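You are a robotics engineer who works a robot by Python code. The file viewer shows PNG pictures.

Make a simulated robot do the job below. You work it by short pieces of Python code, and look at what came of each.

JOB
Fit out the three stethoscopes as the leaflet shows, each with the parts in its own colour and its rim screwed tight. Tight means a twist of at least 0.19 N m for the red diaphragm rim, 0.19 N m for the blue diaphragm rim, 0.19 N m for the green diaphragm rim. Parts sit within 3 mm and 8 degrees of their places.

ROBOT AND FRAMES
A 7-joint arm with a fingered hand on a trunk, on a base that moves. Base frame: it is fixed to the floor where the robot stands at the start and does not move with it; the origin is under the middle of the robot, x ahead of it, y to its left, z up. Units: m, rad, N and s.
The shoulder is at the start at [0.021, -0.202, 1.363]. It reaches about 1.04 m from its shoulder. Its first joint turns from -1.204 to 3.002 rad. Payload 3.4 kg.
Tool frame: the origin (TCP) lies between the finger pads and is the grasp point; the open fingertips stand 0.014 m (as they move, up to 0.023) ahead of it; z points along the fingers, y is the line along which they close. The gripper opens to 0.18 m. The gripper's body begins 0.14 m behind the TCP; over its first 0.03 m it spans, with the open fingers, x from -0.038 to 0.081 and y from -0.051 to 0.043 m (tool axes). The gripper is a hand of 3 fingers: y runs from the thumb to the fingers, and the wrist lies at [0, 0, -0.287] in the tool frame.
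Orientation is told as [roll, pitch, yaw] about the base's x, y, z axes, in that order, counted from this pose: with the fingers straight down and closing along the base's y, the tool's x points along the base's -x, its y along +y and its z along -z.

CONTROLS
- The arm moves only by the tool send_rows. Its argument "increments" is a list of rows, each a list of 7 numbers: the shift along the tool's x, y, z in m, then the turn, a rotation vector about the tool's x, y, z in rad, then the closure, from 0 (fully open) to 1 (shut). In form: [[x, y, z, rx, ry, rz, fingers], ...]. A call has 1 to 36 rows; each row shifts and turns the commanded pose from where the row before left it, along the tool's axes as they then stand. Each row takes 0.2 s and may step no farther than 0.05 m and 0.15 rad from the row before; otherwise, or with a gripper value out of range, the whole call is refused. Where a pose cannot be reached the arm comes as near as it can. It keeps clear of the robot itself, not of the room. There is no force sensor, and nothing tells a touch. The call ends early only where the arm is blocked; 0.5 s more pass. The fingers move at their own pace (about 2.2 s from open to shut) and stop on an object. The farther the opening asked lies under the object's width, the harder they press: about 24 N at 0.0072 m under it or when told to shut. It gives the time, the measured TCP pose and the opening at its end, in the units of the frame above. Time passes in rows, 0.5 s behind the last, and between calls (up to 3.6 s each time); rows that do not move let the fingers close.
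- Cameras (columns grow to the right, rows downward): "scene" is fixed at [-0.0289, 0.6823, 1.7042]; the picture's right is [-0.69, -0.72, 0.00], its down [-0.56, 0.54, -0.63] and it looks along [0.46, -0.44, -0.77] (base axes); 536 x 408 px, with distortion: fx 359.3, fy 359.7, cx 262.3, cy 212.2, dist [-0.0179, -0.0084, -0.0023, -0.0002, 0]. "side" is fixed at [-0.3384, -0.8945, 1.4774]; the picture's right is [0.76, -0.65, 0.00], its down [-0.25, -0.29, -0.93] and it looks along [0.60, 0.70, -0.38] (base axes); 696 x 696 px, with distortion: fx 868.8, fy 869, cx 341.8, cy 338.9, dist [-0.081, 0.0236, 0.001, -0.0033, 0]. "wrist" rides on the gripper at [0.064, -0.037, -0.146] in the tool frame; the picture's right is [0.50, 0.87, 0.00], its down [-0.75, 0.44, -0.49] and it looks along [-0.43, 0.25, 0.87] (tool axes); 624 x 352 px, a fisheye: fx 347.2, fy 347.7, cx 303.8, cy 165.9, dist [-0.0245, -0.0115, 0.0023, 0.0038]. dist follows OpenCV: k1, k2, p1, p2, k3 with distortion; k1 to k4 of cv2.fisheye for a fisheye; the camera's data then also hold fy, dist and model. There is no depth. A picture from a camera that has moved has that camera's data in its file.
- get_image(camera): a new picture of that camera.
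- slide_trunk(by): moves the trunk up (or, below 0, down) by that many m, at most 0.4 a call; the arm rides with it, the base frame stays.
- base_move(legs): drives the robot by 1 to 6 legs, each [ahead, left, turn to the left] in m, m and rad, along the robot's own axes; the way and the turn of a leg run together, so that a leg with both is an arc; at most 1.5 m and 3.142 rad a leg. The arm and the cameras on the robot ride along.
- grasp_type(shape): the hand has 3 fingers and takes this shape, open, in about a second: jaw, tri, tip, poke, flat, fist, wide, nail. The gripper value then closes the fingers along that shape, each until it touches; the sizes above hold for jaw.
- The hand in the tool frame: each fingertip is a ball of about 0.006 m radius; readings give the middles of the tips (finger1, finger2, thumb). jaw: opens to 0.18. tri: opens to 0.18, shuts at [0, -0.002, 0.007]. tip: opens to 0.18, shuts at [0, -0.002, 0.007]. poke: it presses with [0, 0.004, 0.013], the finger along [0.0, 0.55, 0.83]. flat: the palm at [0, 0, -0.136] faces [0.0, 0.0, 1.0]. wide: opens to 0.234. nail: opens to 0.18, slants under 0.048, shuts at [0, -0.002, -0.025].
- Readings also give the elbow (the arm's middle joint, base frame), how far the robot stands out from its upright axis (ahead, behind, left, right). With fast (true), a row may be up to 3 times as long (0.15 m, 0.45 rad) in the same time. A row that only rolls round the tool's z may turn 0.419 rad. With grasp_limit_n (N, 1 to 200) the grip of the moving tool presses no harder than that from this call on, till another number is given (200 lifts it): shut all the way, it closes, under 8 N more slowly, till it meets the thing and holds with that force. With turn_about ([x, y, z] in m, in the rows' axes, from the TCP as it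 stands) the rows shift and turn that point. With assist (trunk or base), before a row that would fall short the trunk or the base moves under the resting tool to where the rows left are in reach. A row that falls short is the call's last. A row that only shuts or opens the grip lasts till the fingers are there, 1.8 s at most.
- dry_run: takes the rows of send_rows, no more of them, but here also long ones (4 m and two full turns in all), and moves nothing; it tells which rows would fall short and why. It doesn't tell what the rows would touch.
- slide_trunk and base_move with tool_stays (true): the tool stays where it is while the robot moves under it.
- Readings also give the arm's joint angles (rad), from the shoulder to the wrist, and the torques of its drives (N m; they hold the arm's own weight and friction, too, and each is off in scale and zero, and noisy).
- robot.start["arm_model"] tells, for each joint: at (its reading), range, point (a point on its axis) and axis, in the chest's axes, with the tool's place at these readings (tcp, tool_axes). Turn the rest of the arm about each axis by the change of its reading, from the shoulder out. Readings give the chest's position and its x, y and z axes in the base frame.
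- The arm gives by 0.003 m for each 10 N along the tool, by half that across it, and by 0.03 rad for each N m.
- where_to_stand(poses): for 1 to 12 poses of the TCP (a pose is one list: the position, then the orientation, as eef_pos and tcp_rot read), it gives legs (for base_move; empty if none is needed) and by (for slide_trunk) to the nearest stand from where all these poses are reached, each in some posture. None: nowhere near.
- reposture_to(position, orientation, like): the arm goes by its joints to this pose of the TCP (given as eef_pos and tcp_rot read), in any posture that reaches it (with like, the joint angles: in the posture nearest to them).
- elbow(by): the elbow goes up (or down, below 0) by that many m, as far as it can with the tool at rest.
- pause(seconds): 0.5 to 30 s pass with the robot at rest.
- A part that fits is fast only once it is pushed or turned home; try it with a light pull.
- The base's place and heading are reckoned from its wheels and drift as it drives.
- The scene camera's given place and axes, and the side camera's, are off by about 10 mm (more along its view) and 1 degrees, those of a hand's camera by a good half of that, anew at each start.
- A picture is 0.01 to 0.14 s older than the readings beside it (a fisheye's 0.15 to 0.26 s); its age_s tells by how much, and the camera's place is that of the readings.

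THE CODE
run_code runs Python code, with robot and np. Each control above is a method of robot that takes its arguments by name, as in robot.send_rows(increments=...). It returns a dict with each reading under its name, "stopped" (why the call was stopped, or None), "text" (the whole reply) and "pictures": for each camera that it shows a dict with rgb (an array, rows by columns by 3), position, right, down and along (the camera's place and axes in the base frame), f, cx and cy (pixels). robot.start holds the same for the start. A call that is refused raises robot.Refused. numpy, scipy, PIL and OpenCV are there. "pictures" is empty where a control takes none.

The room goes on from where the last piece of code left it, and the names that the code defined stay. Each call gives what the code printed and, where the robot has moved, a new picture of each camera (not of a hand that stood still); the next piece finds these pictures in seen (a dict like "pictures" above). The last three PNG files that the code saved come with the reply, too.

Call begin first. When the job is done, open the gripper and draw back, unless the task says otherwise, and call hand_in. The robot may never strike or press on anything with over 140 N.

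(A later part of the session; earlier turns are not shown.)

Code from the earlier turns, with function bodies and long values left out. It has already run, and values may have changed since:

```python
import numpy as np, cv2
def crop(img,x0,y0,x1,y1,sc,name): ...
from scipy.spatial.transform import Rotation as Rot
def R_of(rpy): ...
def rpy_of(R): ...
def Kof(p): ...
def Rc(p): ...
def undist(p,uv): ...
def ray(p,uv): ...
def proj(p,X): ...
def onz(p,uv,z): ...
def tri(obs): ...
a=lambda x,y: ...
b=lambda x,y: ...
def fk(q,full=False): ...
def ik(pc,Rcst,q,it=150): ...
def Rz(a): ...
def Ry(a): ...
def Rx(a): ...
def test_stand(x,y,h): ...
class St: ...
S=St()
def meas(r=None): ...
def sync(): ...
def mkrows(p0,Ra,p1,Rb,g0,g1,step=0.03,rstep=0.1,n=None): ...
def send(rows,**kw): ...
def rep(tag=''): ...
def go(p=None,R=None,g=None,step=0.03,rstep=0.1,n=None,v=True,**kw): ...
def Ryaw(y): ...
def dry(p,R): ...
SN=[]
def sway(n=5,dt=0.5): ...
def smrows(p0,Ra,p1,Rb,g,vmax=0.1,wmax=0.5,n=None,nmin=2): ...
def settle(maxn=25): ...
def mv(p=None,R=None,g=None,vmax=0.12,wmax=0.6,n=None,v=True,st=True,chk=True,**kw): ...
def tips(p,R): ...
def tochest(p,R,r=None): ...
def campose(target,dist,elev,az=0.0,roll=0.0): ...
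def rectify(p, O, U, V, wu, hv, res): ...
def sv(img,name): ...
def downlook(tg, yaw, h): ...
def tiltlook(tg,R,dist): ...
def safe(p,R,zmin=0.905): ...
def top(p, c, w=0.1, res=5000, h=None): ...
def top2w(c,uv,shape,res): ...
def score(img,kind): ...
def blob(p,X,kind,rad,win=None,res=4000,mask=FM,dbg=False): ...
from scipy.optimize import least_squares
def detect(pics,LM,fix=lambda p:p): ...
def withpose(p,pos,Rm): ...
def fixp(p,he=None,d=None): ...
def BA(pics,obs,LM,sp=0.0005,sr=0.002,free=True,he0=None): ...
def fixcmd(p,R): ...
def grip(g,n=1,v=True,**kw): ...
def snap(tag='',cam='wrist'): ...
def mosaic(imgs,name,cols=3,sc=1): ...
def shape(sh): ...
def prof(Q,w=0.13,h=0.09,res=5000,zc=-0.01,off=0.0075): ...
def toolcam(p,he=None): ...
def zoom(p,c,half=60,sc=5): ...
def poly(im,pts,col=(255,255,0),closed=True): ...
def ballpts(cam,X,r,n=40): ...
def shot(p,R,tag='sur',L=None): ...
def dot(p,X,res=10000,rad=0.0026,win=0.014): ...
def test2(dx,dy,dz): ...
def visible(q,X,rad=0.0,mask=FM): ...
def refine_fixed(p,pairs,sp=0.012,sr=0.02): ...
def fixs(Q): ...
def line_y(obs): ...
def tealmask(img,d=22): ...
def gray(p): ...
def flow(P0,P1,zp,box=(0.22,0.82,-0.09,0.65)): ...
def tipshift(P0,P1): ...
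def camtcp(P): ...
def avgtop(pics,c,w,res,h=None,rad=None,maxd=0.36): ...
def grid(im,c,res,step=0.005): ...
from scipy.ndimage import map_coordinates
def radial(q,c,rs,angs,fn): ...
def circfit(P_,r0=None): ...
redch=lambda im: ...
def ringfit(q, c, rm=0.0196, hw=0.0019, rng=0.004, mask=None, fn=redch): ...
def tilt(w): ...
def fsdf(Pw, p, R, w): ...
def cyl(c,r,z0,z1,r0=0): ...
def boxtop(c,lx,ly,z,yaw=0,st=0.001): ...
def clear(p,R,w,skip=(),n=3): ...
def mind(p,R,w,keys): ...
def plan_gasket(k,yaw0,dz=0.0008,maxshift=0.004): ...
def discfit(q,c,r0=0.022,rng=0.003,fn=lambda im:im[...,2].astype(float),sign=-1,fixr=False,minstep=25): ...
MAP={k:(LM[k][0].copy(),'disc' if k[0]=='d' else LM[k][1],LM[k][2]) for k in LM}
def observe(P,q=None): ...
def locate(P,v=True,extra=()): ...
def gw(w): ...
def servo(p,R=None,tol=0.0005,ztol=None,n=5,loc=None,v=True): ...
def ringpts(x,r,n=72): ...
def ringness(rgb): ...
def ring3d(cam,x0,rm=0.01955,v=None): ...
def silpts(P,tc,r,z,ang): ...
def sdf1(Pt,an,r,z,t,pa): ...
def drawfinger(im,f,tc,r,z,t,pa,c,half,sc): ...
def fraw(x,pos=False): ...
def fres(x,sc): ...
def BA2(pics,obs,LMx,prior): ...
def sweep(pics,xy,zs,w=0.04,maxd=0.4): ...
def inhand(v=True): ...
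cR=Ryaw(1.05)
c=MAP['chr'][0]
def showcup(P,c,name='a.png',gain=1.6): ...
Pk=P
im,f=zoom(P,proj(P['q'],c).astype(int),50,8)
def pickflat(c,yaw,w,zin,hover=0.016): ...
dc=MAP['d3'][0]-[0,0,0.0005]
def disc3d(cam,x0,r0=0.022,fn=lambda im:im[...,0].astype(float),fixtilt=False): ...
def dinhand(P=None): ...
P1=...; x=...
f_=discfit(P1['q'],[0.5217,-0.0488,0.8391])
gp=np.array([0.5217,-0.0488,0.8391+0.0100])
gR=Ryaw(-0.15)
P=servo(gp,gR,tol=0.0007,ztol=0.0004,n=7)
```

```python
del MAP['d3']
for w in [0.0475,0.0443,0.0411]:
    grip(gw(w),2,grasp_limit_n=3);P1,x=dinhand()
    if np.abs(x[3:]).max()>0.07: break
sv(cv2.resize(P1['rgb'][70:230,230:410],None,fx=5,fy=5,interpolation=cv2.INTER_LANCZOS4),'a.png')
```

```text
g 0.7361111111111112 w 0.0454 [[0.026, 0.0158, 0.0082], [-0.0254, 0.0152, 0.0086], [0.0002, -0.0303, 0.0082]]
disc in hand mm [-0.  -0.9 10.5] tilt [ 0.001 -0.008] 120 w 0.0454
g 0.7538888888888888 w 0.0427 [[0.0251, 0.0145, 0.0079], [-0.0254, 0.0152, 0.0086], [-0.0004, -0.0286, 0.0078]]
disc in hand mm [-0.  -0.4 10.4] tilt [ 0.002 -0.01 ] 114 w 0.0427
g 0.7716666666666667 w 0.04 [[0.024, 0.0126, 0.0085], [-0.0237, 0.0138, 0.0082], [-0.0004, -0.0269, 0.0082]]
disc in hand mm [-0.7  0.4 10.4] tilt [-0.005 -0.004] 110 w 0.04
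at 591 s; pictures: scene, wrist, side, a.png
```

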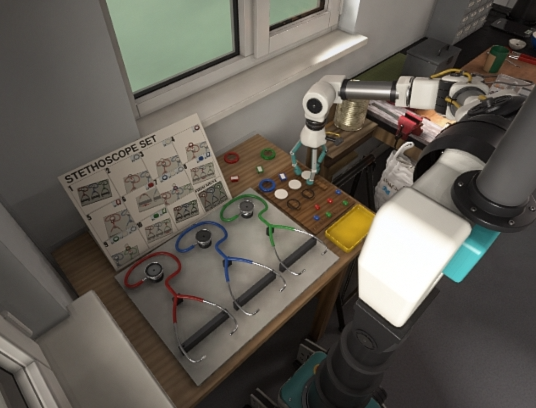

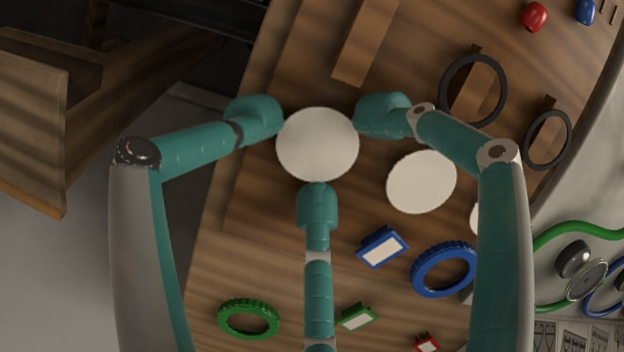

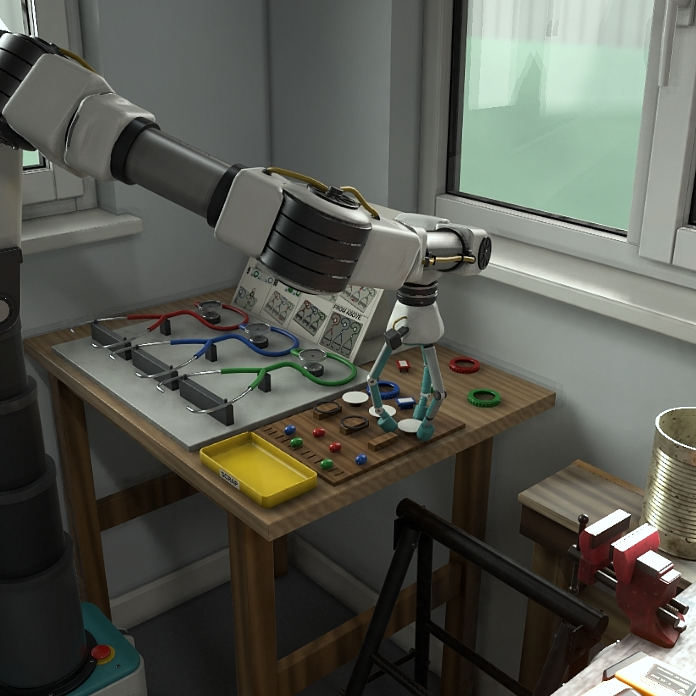

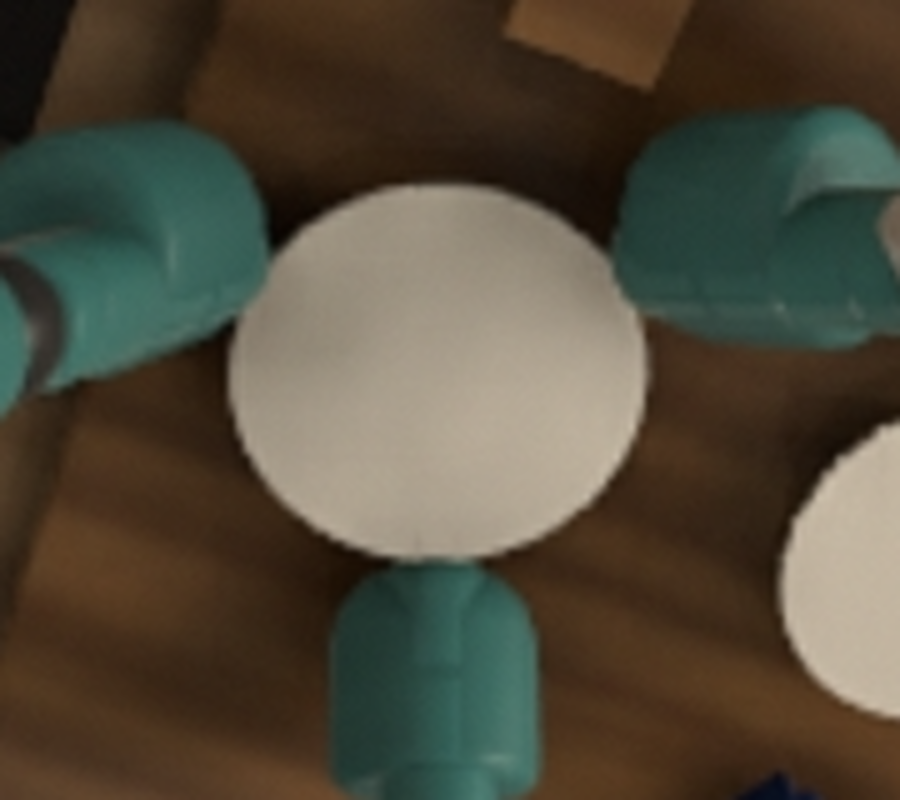

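```python
mv(S.p+[0,0,0.003],n=6);P2,x=dinhand();print(S.r['fingertips'])
S.r=robot.pause(seconds=10);P2,x=dinhand();print(locate(P2)[0],S.r['fingertips'])
```

```text
s3 t 594.9 pos [ 0.5221 -0.0493  0.8504] rpy [ 0.005  0.003 -0.146] err mm [ 0.9 -0.1 -3.2] rot [0.005 0.002 0.004] w 0.04 q [ 0.83  1.06 -1.1   1.44 -1.89  1.34  2.06]
disc in hand mm [-0.8  0.5 10.6] tilt [-0.002 -0.006] 111 w 0.04
[[0.024, 0.0126, 0.0085], [-0.0237, 0.0138, 0.0082], [-0.0004, -0.0269, 0.0082]]
disc in hand mm [-0.8  0.5 10.6] tilt [-0.003 -0.004] 112 w 0.04
  loc {'d2': 0.1, 'tb': 0.2, 'tg': 0.1, 'k2': 0.3, 'chg': 0.4} d [-0.7  0.2  1.1  0.3  0.  -0.2]
[ 0.5219 -0.0487  0.8511] [[0.024, 0.0126, 0.0085], [-0.0237, 0.0138, 0.0082], [-0.0004, -0.0269, 0.0082]]
at 605 s; pictures: scene, wrist, side
```

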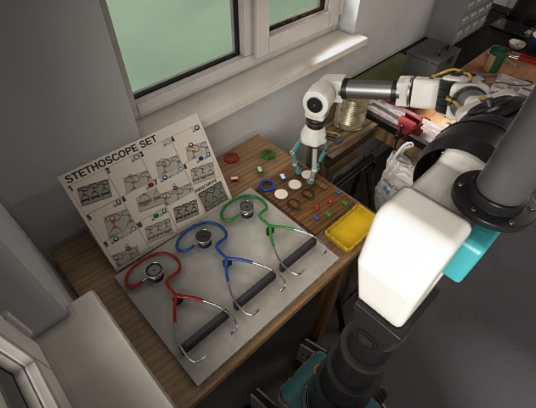

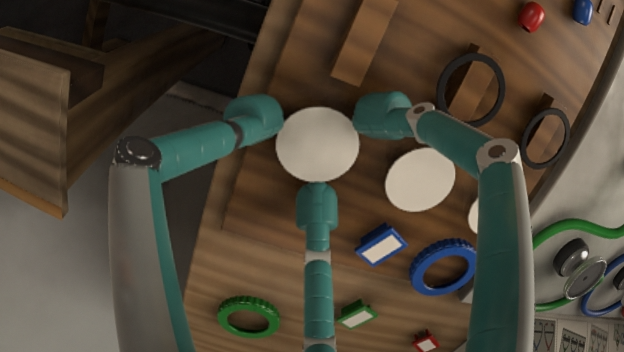

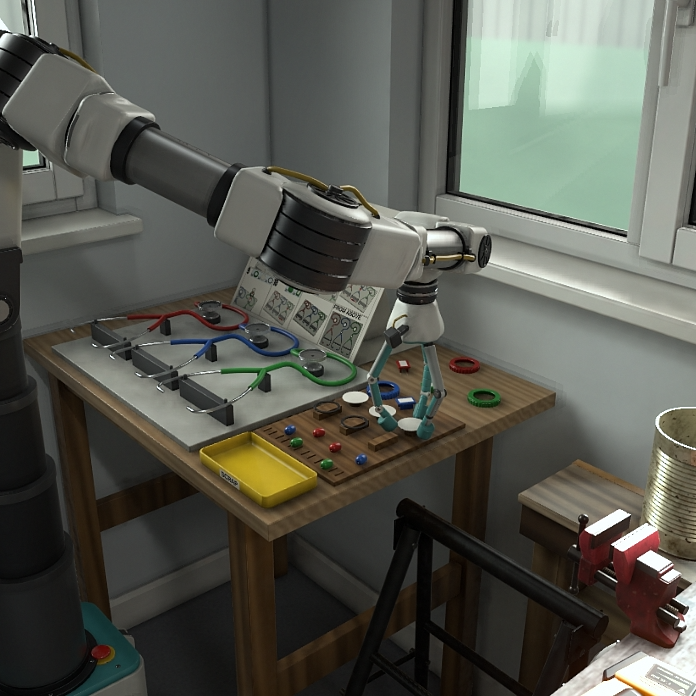

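```python
mv(S.p+[0,0,0.003],n=36);P2,x=dinhand()
mv(S.p+[0,0,0.002],n=36);P2,x=dinhand();print(locate(P2)[0],S.r['fingertips'])
```

```text
s1 t 613.6 pos [ 0.5206 -0.0479  0.855 ] rpy [ 0.005  0.003 -0.146] err mm [-0.6  1.3 -1.6] rot [0.005 0.002 0.004] w 0.04 q [ 0.83  1.06 -1.09  1.45 -1.89  1.35  2.07]
disc in hand mm [-0.8  0.5 10.6] tilt [-0.003 -0.005] 112 w 0.04
s3 t 623.7 pos [ 0.5215 -0.0478  0.8555] rpy [ 0.005  0.003 -0.146] err mm [ 0.3  1.4 -3.1] rot [0.005 0.002 0.004] w 0.04 q [ 0.84  1.06 -1.09  1.45 -1.89  1.35  2.07]
disc in hand mm [-0.8  0.5 10.7] tilt [-0.004 -0.005] 111 w 0.04
  loc {'d2': 0.1, 'tb': 0.2, 'tg': 0.3, 'k2': 0.2, 'chg': 0.4} d [-0.4  1.   0.5  1.   0.3  0.5]
[ 0.5223 -0.0484  0.8567] [[0.024, 0.0126, 0.0085], [-0.0237, 0.0138, 0.0082], [-0.0004, -0.0269, 0.0082]]
at 624 s; pictures: scene, wrist, side
```

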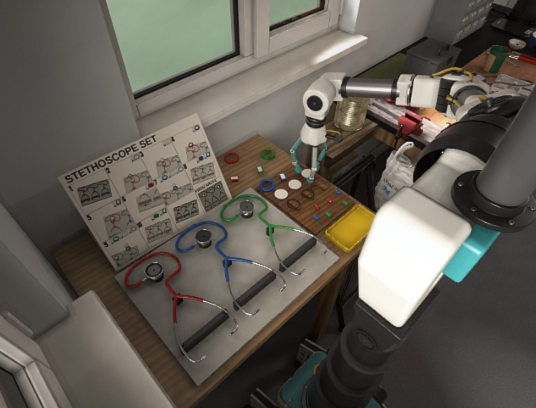

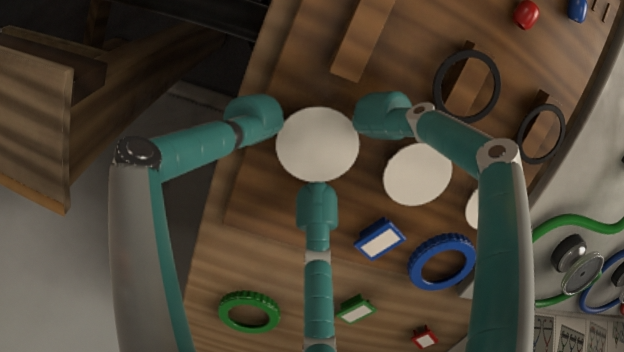

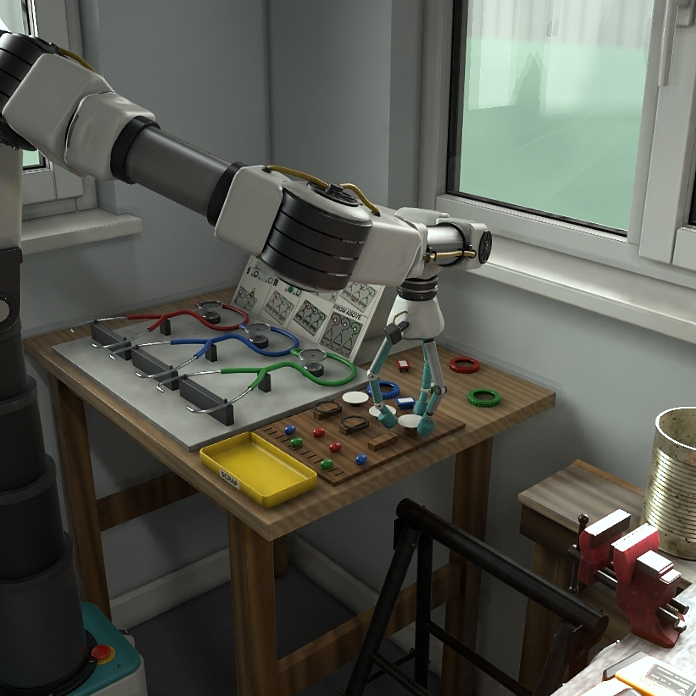

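```python
REF={'r':SN[[i for i,x_ in enumerate(SN) if x_ is Pk][0]-1]};print(REF['r']['tcp'][0],REF['r']['last']['gripper_width'])
LP0=np.array([0.7711,0.2037,1.0832]);LNn=np.cross(np.array([0.784,0.622,1.0839])-LP0,np.array([0.625,0.2,0.825])-LP0);LNn/=np.linalg.norm(LNn)
def handmask(P):
    m=tealmask(P['rgb'],9);m[125:,85:225]=1;m[125:,435:548]=1;m[90:175,395:520]=1;m[235:,290:345]=1;return m
def loc_ref(P,Pref,zp=0.842,hole=56,v=False):
    q=Pref['q'];m=1-(handmask(P)|handmask(Pref));cv2.circle(m,(317,140),hole,0,-1);m[:6]=0;m[-6:]=0;m[:,:6]=0;m[:,-6:]=0
    g0=cv2.GaussianBlur(gray(Pref),(0,0),0.7);g1=cv2.GaussianBlur(gray(P),(0,0),0.7)
    def hp(g): g=np.log(g.astype(float)+10);return np.clip(128+200*(g-cv2.GaussianBlur(g,(0,0),6)),0,255).astype(np.uint8)
    g0,g1=hp(g0),hp(g1)
    f0=cv2.goodFeaturesToTrack(g0,250,0.015,6,mask=m,blockSize=7)[:,0]
    X=onz(q,f0,zp);d=ray(q,f0);t=((LP0-q['position'])@LNn)/(d@LNn);Xl=q['position']+d*t[:,None];onl=(t>0)&(Xl[:,2]>0.83)&(Xl[:,1]>0.2)&(Xl[:,1]<0.62)&(Xl[:,2]<1.08)
    X[onl]=Xl[onl];k=onl|((X[:,0]>0.23)&(X[:,0]<0.82)&(X[:,1]>-0.09)&(X[:,1]<0.66));f0,X=f0[k],X[k]
    pt,Rt=camtcp(P);pe,Re=meas(P['last']);d0=np.r_[0.45*(pe-pt),0.3*Rot.from_matrix(Re@Rt.T).as_rotvec()]
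    f1=proj(fixp(P,d=d0),X).astype(np.float32)
    f1,st,_=cv2.calcOpticalFlowPyrLK(g0,g1,f0[:,None].copy(),f1[:,None].copy(),winSize=(15,15),maxLevel=1,flags=cv2.OPTFLOW_USE_INITIAL_FLOW);k=st[:,0]==1
    def res(dd,sc):
        e=((proj(fixp(P,d=dd),X[k])-f1[k,0])/sc).ravel();return np.r_[0.7*np.sign(e)*np.sqrt(np.log1p(e*e)),(dd-d0)[:3]/0.001,(dd-d0)[3:]/0.0015]
    x=d0
    for sc in [1.0,0.25]: x=least_squares(res,x,args=(sc,),x_scale=1e-3).x
    e=np.linalg.norm(proj(fixp(P,d=x),X[k])-f1[k,0],axis=1)
    if v: print('  ref n',k.sum(),'med',np.median(e).round(2),'d',np.round(x*1000,1))
    P['d']=x;P['q']=fixp(P,d=x);P['tcp']=(pt+x[:3],Rot.from_rotvec(x[3:]).as_matrix()@Rt);return P['tcp']
def carry(c,z1=0.925):
    mv([S.p[0],S.p[1],0.93],vmax=0.06,v=False)
    if c[1]>0.3: mv([0.52,0.25,0.935],Ryaw(0.7),vmax=0.1,v=False)
    mv([c[0],c[1],z1],cR,vmax=0.1)
c=MAP['chr'][0];carry(c)
mv([c[0],c[1],0.888],cR,vmax=0.03)
P,x=dinhand();print(loc_ref(P,REF['r'],v=True)[0],P['last']['eef_pos'],camtcp(P)[0]);showcup(P,c,gain=1.3)
```

```text
[0.5404 0.555  0.88  ] 0.0565
s4 t 643.7 pos [0.5399 0.5568 0.9247] rpy [ 0.001 -0.001  1.051] err mm [-0.4  1.4 -0.3] rot [0.001 0.    0.001] w 0.04 q [ 1.18 -0.19 -1.32  0.87 -2.07  1.56  1.55]
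s2 t 648.3 pos [0.5403 0.5574 0.888 ] rpy [ 0.001 -0.001  1.051] err mm [ 0.  2. -0.] rot [0.001 0.    0.001] w 0.04 q [ 1.14 -0.21 -1.34  0.81 -2.09  1.5   1.52]
disc in hand mm [-0.9  0.6 11.1] tilt [-0.005 -0.013] 113 w 0.04
  ref n 91 med 0.19 d [-0.1 -1.1  1.1 -0.6  0.2 -0.5]
[0.5407 0.5562 0.8884] [0.5403, 0.5574, 0.888] [0.5407 0.5573 0.8872]
at 648 s; pictures: scene, wrist, side, a.png
```

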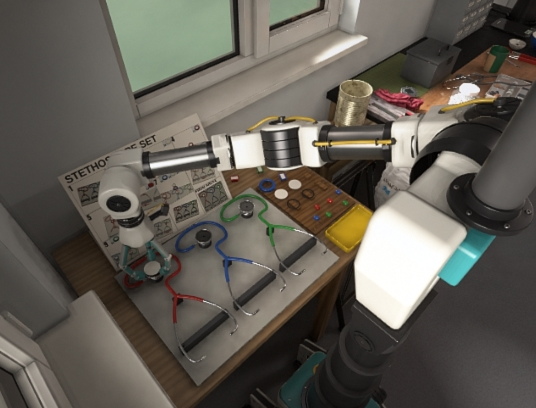

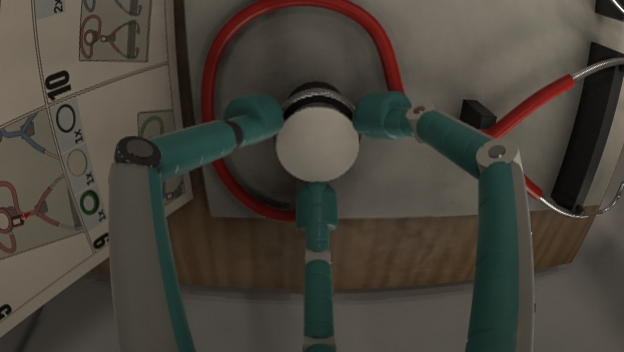

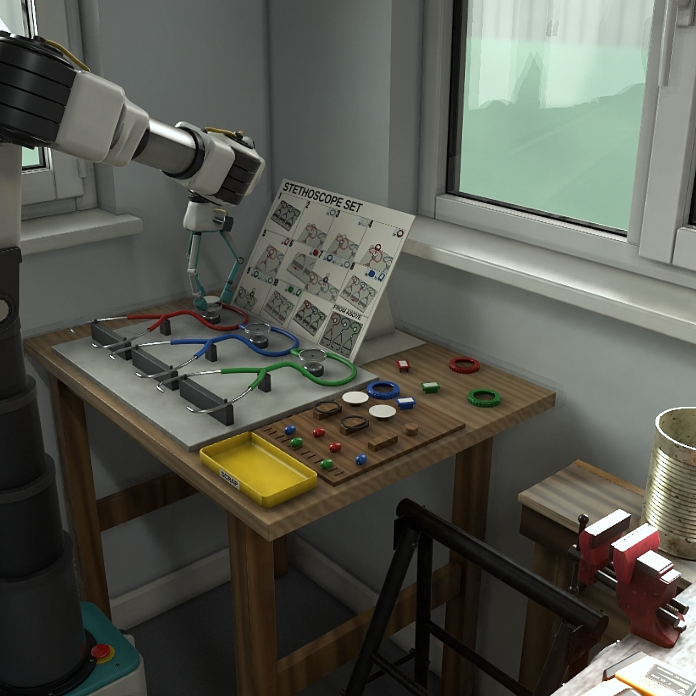

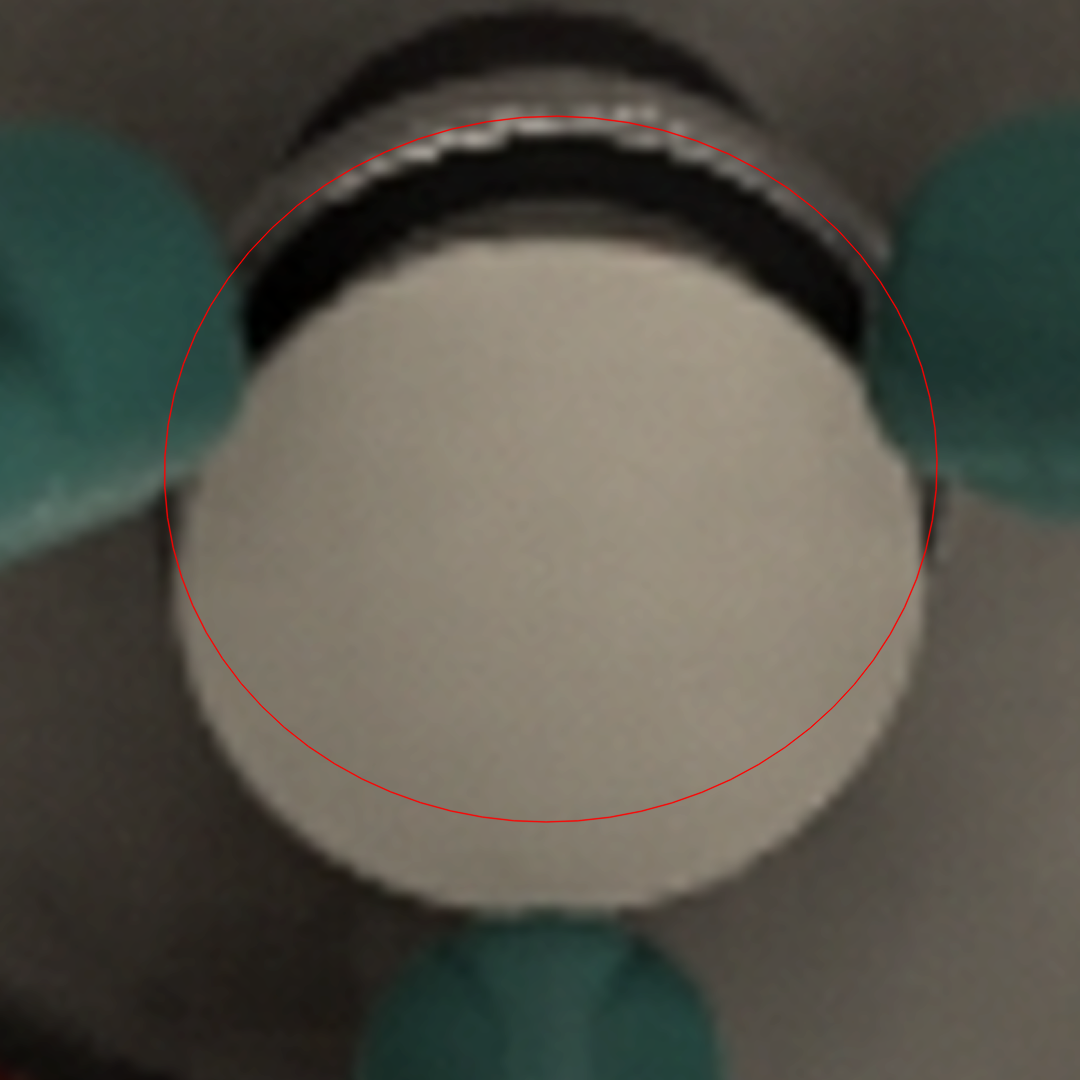

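```python
held=np.array([-0.0007,0.0004,0.0107]);tp=c-cR@held*[1,1,0];tp[2]=0.8812
lr=lambda P,v=False:loc_ref(P,REF['r'],v=v)
mv(S.p+[0,-0.0005,-0.007],vmax=0.015)
P=servo(tp,cR,tol=0.00035,ztol=0.0008,n=10,loc=lr);dinhand(P);showcup(P,c,'a.png',1.3)
e=tp-P['tcp'][0];assert np.linalg.norm(e[:2])<0.0005
grip(gw(0.056),2)
P=snap();lr(P,True);x,n=disc3d(P['q'],np.r_[c+[0,0,0.003],0,0]);print((x[:3]-c)*1000,x[3:],n);showcup(P,c,'b.png',1.3)
```

```text
s3 t 652.1 pos [0.5393 0.5564 0.8808] rpy [ 0.    -0.001  1.051] err mm [-1.   1.5 -0.2] rot [ 0.001 -0.     0.001] w 0.0423 q [ 1.14 -0.21 -1.35  0.8  -2.09  1.48  1.51]
  servo err mm [ 0.54 -1.34 -0.92] mrad [-2.  -0.1  0.1]
  servo err mm [-0.34 -0.34 -1.1 ] mrad [-3.8 -2.2 -0.4]
  servo err mm [-0.29 -0.03 -1.09] mrad [-6.7 -1.5 -1.3]
  servo err mm [ 0.11 -0.27 -1.  ] mrad [-7.3 -0.7 -1.1]
  servo err mm [ 0.11 -0.27 -1.  ] mrad [-7.3 -0.7 -1.1]
  servo err mm [ 0.07 -0.2  -0.92] mrad [-8.5 -1.3 -1.5]
  servo err mm [ 0.01 -0.01 -0.96] mrad [-3.  -3.2 -2.6]
  servo err mm [ 0.01 -0.01 -0.91] mrad [-3.6 -3.5 -2.9]
  servo err mm [ 0.01 -0.02 -0.92] mrad [-3.6 -3.5 -3. ]
  servo err mm [-0.32 -0.39 -0.83] mrad [-2.9 -5.  -3.3]
  servo err mm [ 0.09 -0.48 -0.56] mrad [-1.3 -5.  -3.4]
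disc in hand mm [ 0.3  0.7 11.6] tilt [-0.094  0.022] 89 w 0.0415
g 0.6888888888888889 w 0.0559 [[0.0296, 0.0167, 0.0078], [-0.0306, 0.0167, 0.0079], [0.0006, -0.0351, 0.007]]
  ref n 92 med 0.11 d [-0.9  0.6  0.8  1.6  0.8  0.6]
[-0.8307  0.9497  4.2697] [0.0878 0.0616] 118
at 685 s; pictures: scene, wrist, side, a.png, b.png
```

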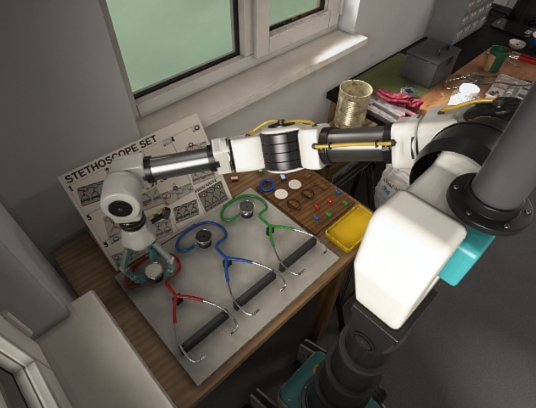

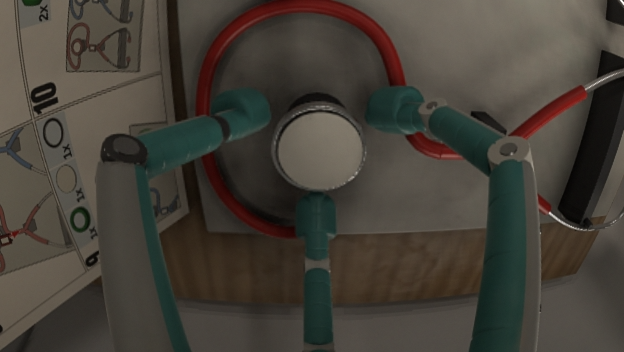

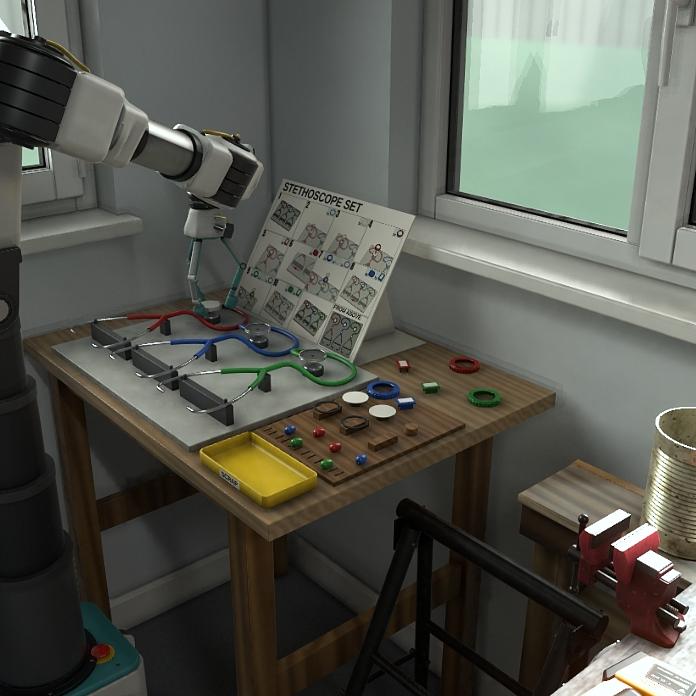

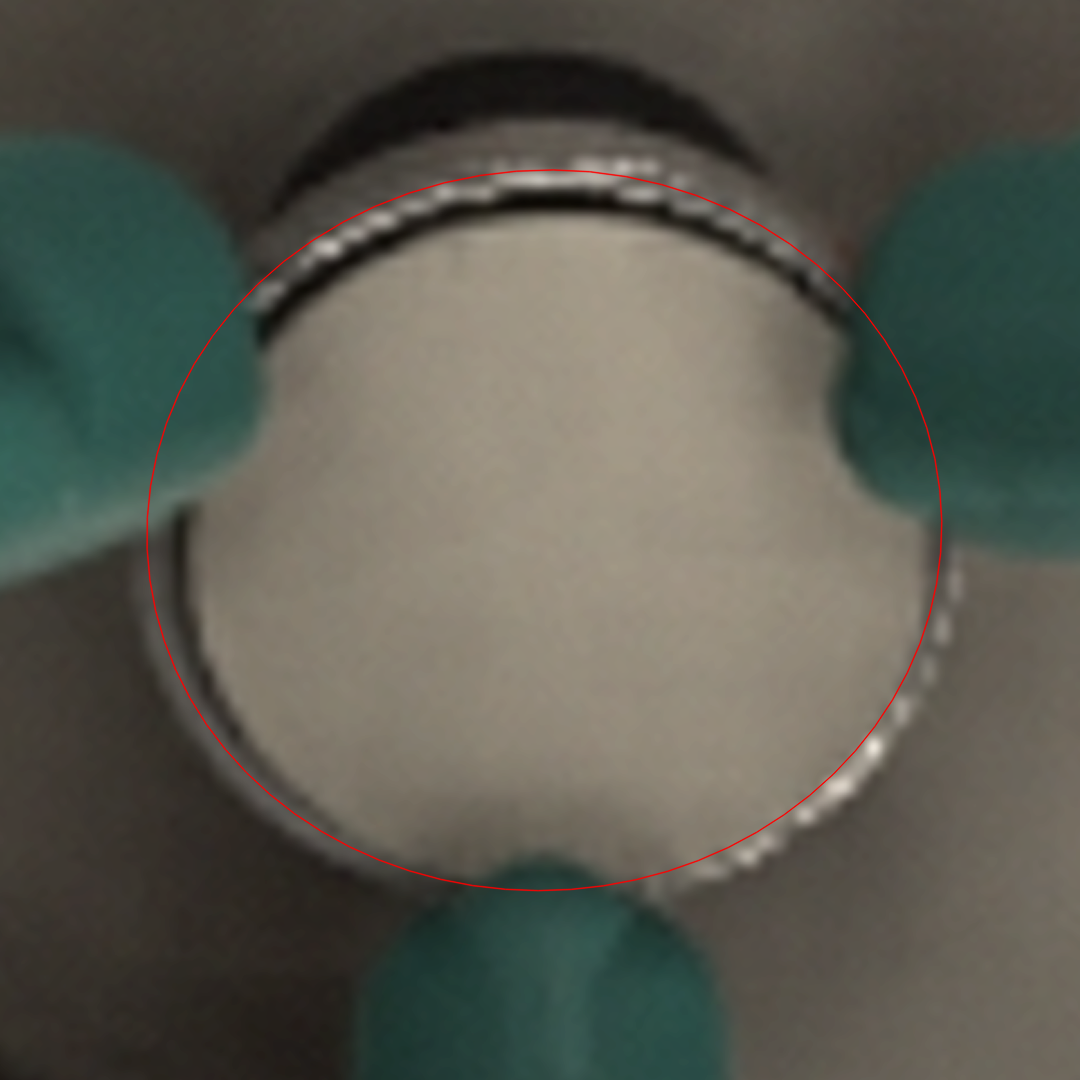

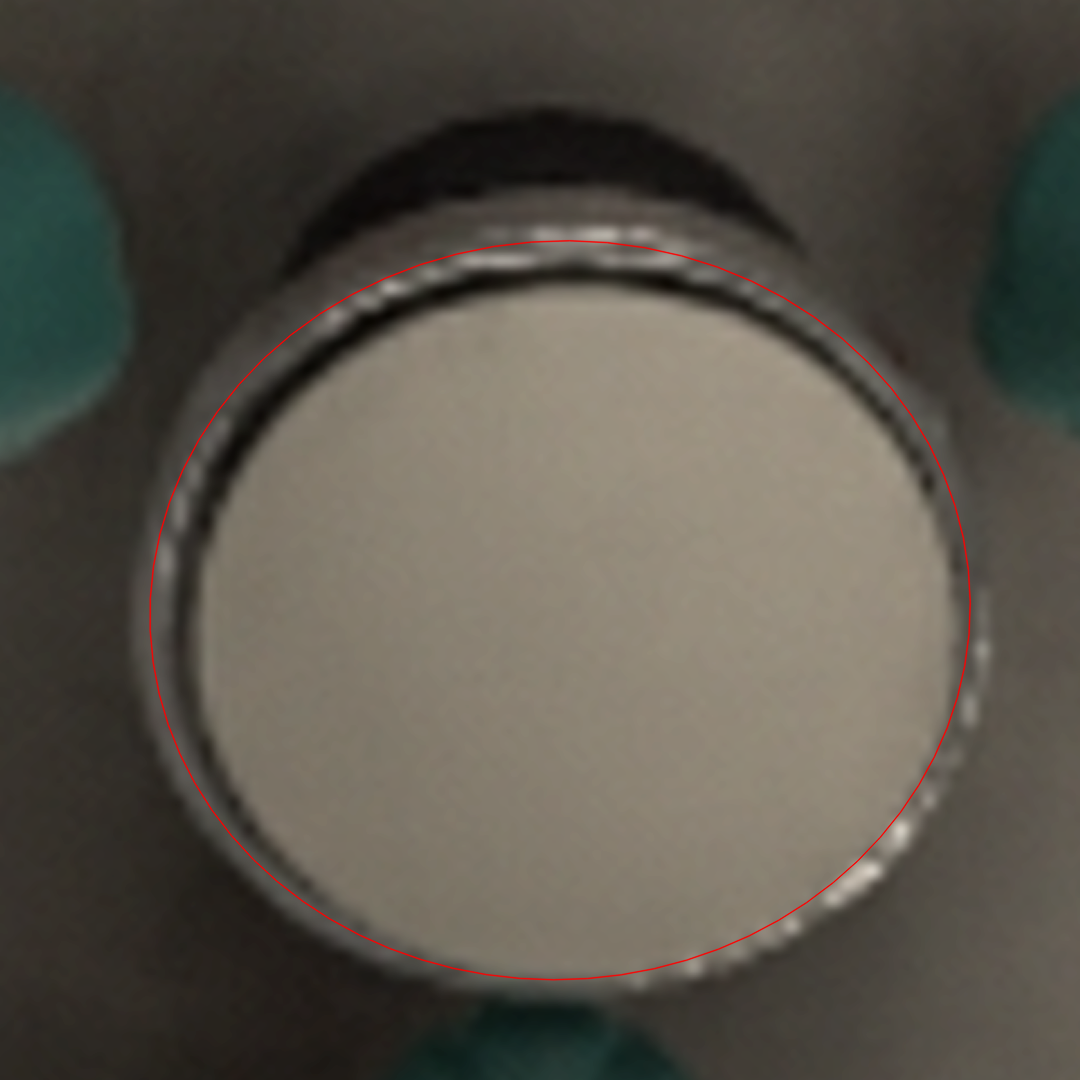

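```python
def servo(p,R=None,tol=0.0005,ztol=None,n=5,loc=None,v=True,zmax=0.003):
    p=np.array(p,float);ztol=ztol or tol*1.4;z0=S.p[2]
    for i in range(n+1):
        P=snap('servo');pt,Rt=(loc or locate)(P,False);e=p-pt
        er=np.zeros(3) if R is None else Rot.from_matrix(R@Rt.T).as_rotvec()
        if v: print('  servo err mm',np.round(e*1000,2),'mrad',np.round(er*1000,1))
        capped=S.p[2]<=z0-zmax+1e-6 and e[2]<0
        if (np.linalg.norm(e[:2])<tol and (abs(e[2])<ztol or capped) and np.linalg.norm(er)<0.012) or i==n: break
        assert np.linalg.norm(e)<0.008
        pn=S.p+e*(0.9 if i==0 else 0.65);pn[2]=max(pn[2],z0-zmax)
        mv(pn,Rot.from_rotvec(er*(np.linalg.norm(er)>0.009)).as_matrix()@S.R,n=3,v=False)
    return P
rep();print(P['tcp'][0],c)
mv([c[0],c[1]-0.001,0.892],cR,vmax=0.02)
P=snap();print(lr(P,True)[0]);x,n=disc3d(P['q'],np.r_[c+[0,0,0.003],0,0]);print((x[:3]-c)*1000,x[3:],n)
nR=Ryaw(1.66);mv(None,nR)
P=snap();locate(P);x,n=disc3d(P['q'],np.r_[c+[0,0,0.003],0,0]);print((x[:3]-c)*1000,x[3:],n,P['tcp'][0]);showcup(P,c,'a.png',1.3)
```

```text
t 685.2 pos [0.5412 0.5538 0.8739] rpy [-0.006  0.008  1.05 ] err mm [ 0.9  1.2 -0.2] rot [-0.001  0.     0.002] w 0.0559 q [ 1.13 -0.22 -1.36  0.78 -2.1   1.48  1.5 ]
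[0.5408 0.5535 0.8743] [0.5403 0.5554 0.8633]
s3 t 690.0 pos [0.5398 0.5553 0.891 ] rpy [0.005 0.003 1.05 ] err mm [-0.5  0.9 -1. ] rot [-0.     0.006 -0.   ] w 0.0559 q [ 1.15 -0.21 -1.34  0.8  -2.08  1.5   1.51]
  ref n 90 med 0.23 d [ 0.7 -0.3  0.8  0.9 -1.1 -1. ]
[0.5414 0.5554 0.8911]
[-0.6637  0.759   4.9727] [0.0654 0.0908] 118
s2 t 694.1 pos [0.5402 0.5555 0.8906] rpy [ 0.005 -0.003  1.661] err mm [-0.1  1.1 -1.4] rot [0.003 0.005 0.001] w 0.0559 q [ 1.17 -0.21 -1.4   0.8  -2.03  1.48  0.91]
[ 0.479  -0.4076 10.7449] [ 0.0357 -0.0822] 105 [0.5409 0.5562 0.8898]
at 694 s; pictures: scene, wrist, side, a.png
```

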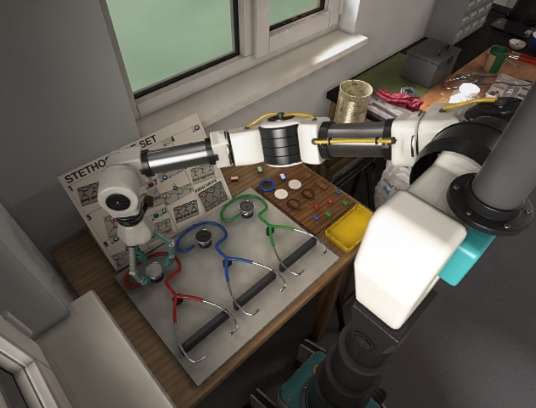

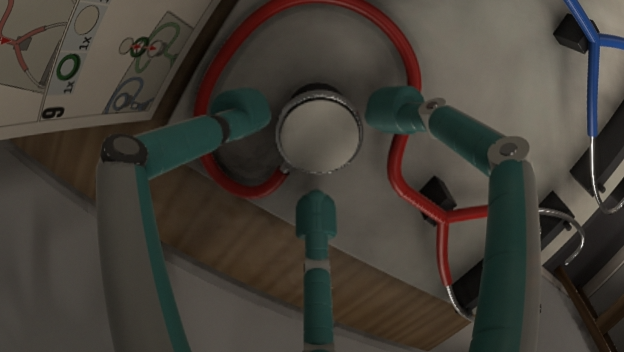

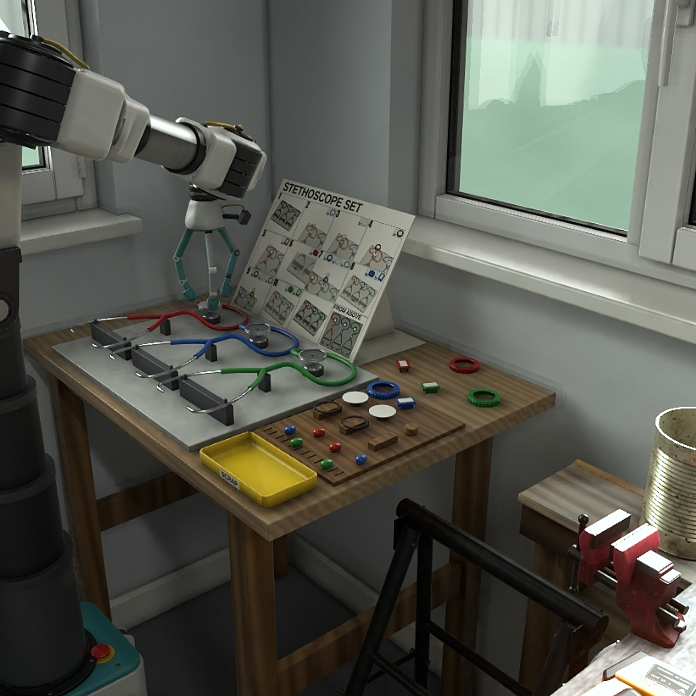

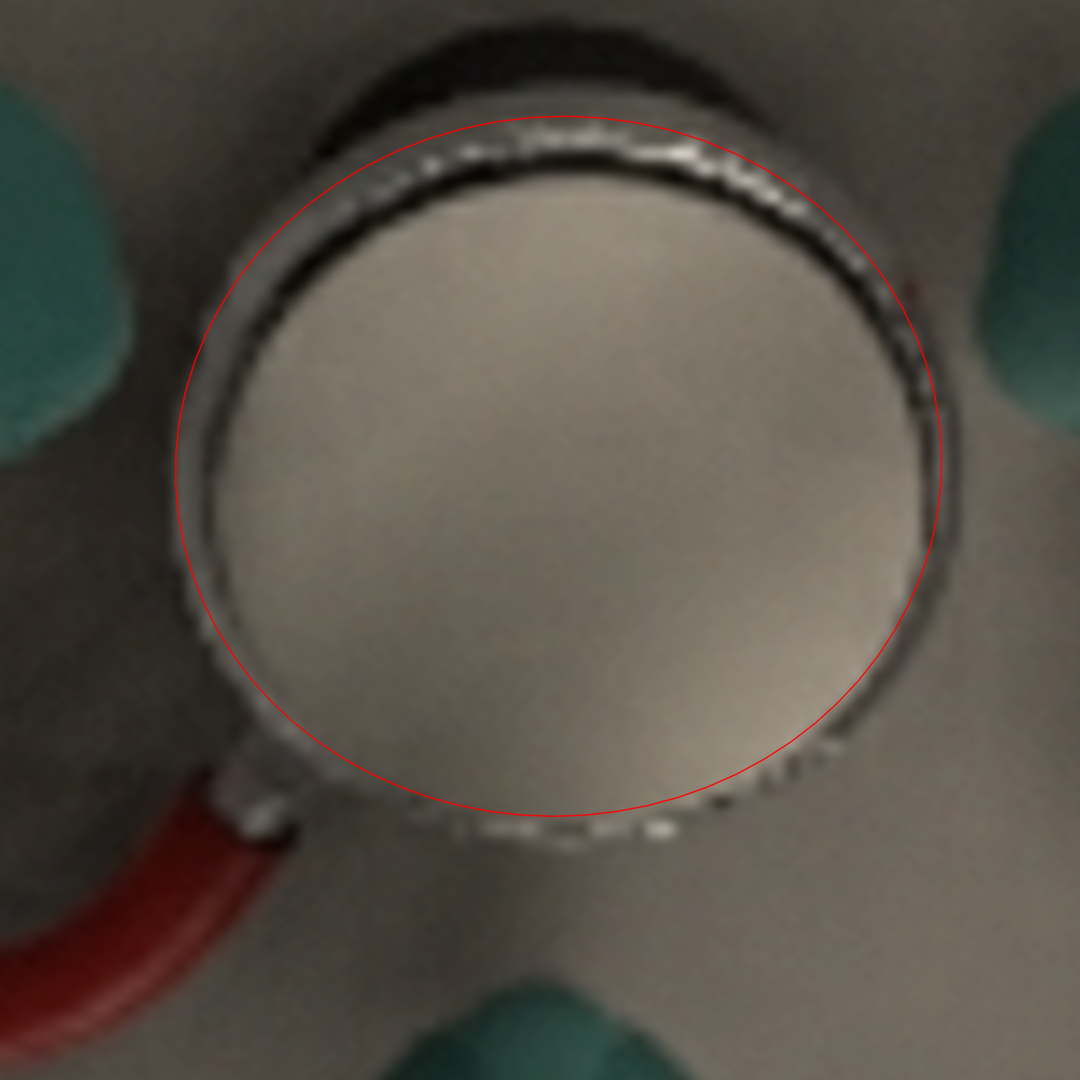

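```python
def cupview(P,gain=1.5,sc=6): 
    im,f=zoom(P,(318,142),56,sc);return np.clip(im*gain,0,255).astype(np.uint8)
I=[]
grip(gw(0.048),2);mv([c[0]-0.0005,c[1]-0.0003,0.8828],vmax=0.015);I.append(cupview(snap()))
for w in [0.042,0.037]:
    grip(gw(w),2);I.append(cupview(snap()));rep()
grip(gw(0.056),2);P=snap();I.append(cupview(P));mosaic(I,'a.png',2)
```

```text
g 0.7333333333333334 w 0.0502 [[0.0258, 0.0148, 0.0073], [-0.0262, 0.0151, 0.0071], [-0.0004, -0.0297, 0.0076]]
s2 t 699.2 pos [0.5409 0.5569 0.8816] rpy [ 0.005 -0.003  1.661] err mm [ 1.1  1.8 -1.2] rot [0.003 0.005 0.001] w 0.0502 q [ 1.16 -0.22 -1.4   0.78 -2.03  1.46  0.9 ]
g 0.7666666666666666 w 0.0412 [[0.0236, 0.0135, 0.0065], [-0.0235, 0.0127, 0.0069], [-0.0003, -0.0269, 0.0062]]
 t 700.9 pos [0.5394 0.5569 0.8825] rpy [ 0.005 -0.001  1.661] err mm [-0.4  1.8 -0.3] rot [0.001 0.005 0.001] w 0.0412 q [ 1.16 -0.22 -1.4   0.78 -2.03  1.46  0.9 ]
g 0.7944444444444445 w 0.0386 [[0.0224, 0.0133, 0.0076], [-0.0219, 0.0126, 0.0062], [-0.0003, -0.0251, 0.0068]]
 t 702.4 pos [0.5401 0.5572 0.8816] rpy [ 0.005 -0.003  1.661] err mm [ 0.3  2.1 -1.2] rot [0.003 0.005 0.001] w 0.0386 q [ 1.16 -0.22 -1.4   0.78 -2.03  1.47  0.9 ]
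g 0.6888888888888889 w 0.0562 [[0.0301, 0.0183, 0.0066], [-0.0306, 0.0163, 0.0077], [0.0001, -0.0339, 0.0071]]
at 704 s; pictures: scene, wrist, side, a.png
```

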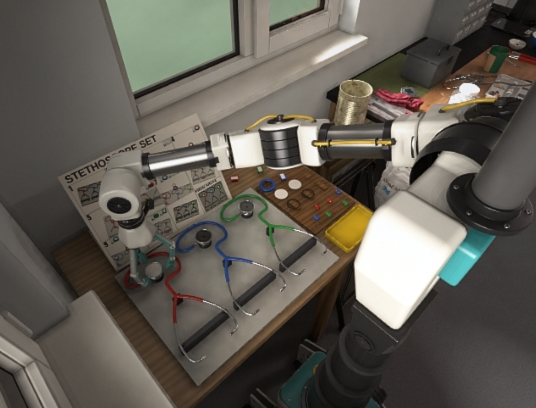

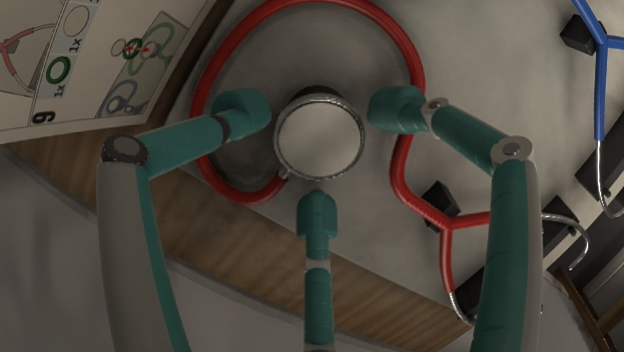

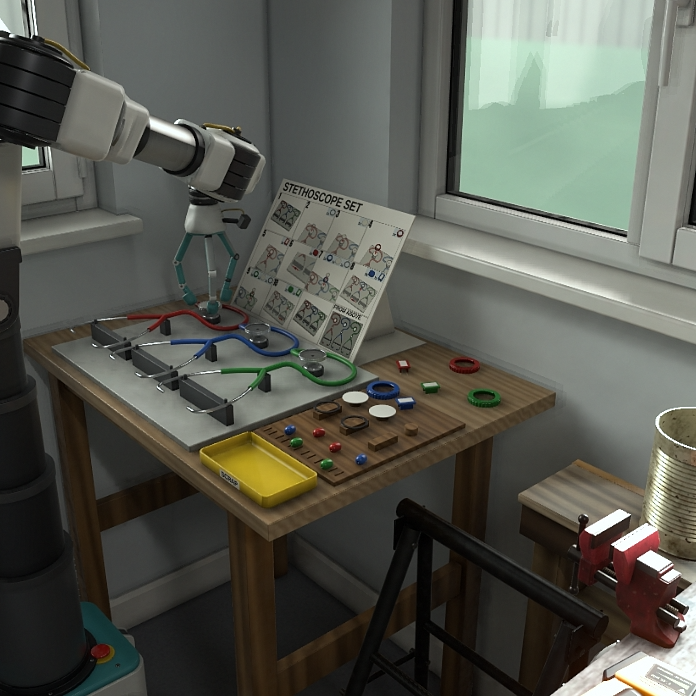

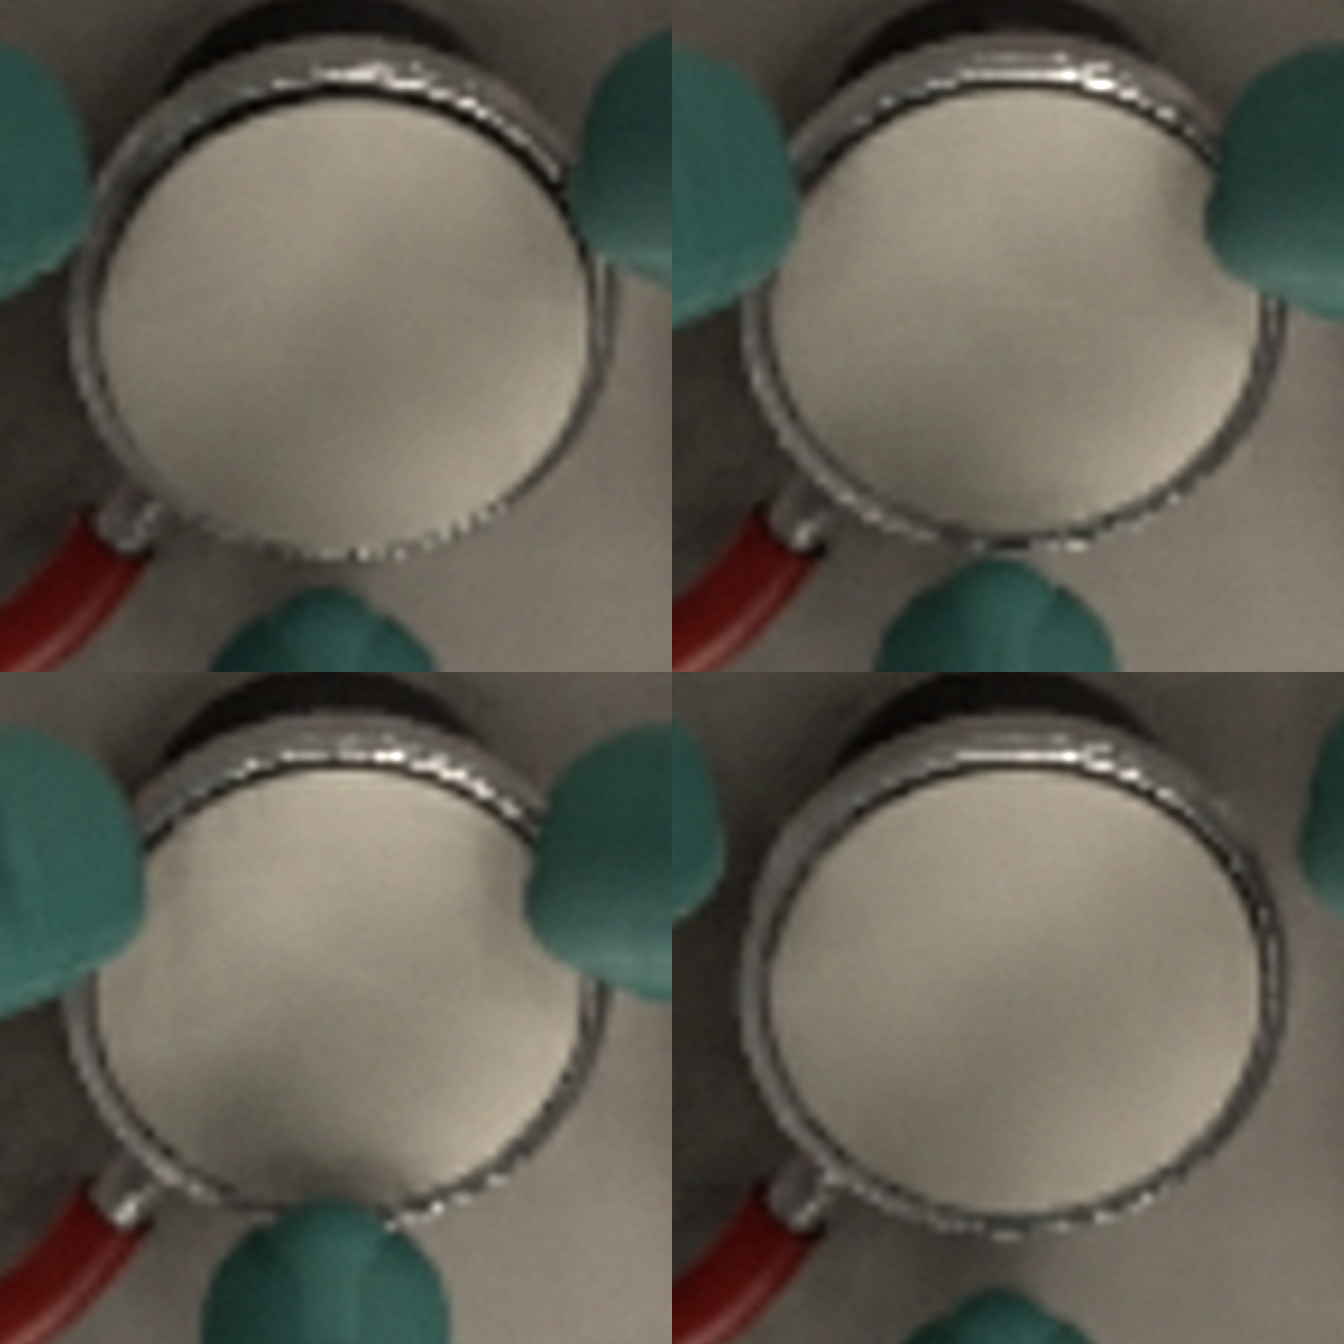

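```python
mv([c[0],c[1],0.888],cR,vmax=0.03)
P=snap();print(lr(P,True)[0])
for fn in [lambda im:im[...,0].astype(float)]:
    x,n=disc3d(P['q'],np.r_[c+[0,0,0.004],0,0]);print((x[:3]-c)*1000,x[3:],n)
showcup(P,c,'a.png',1.4)
mv([c[0]-0.02,c[1]-0.03,0.93],cR)
Q=snap('x','side');im,_=zoom(Q,(209,310),30,14);sv(im,'b.png')
```

```text
s2 t 708.3 pos [0.541  0.5564 0.8854] rpy [0.003 0.002 1.049] err mm [ 0.7  1.  -2.6] rot [-0.     0.004 -0.001] w 0.0562 q [ 1.16 -0.22 -1.36  0.79 -2.07  1.49  1.52]
  ref n 90 med 0.16 d [-0.  -0.7  1.2  0.8  1.5 -1.4]
[0.5411 0.5563 0.8872]
[-0.356   0.54    2.8317] [-0.0156 -0.0021] 119
s3 t 712.4 pos [0.5208 0.5251 0.9292] rpy [0.003 0.002 1.049] err mm [ 0.5 -0.3 -0.8] rot [-0.     0.004 -0.001] w 0.0562 q [ 1.18 -0.09 -1.34  1.07 -2.05  1.6   1.63]
at 712 s; pictures: scene, wrist, side, a.png, b.png
```

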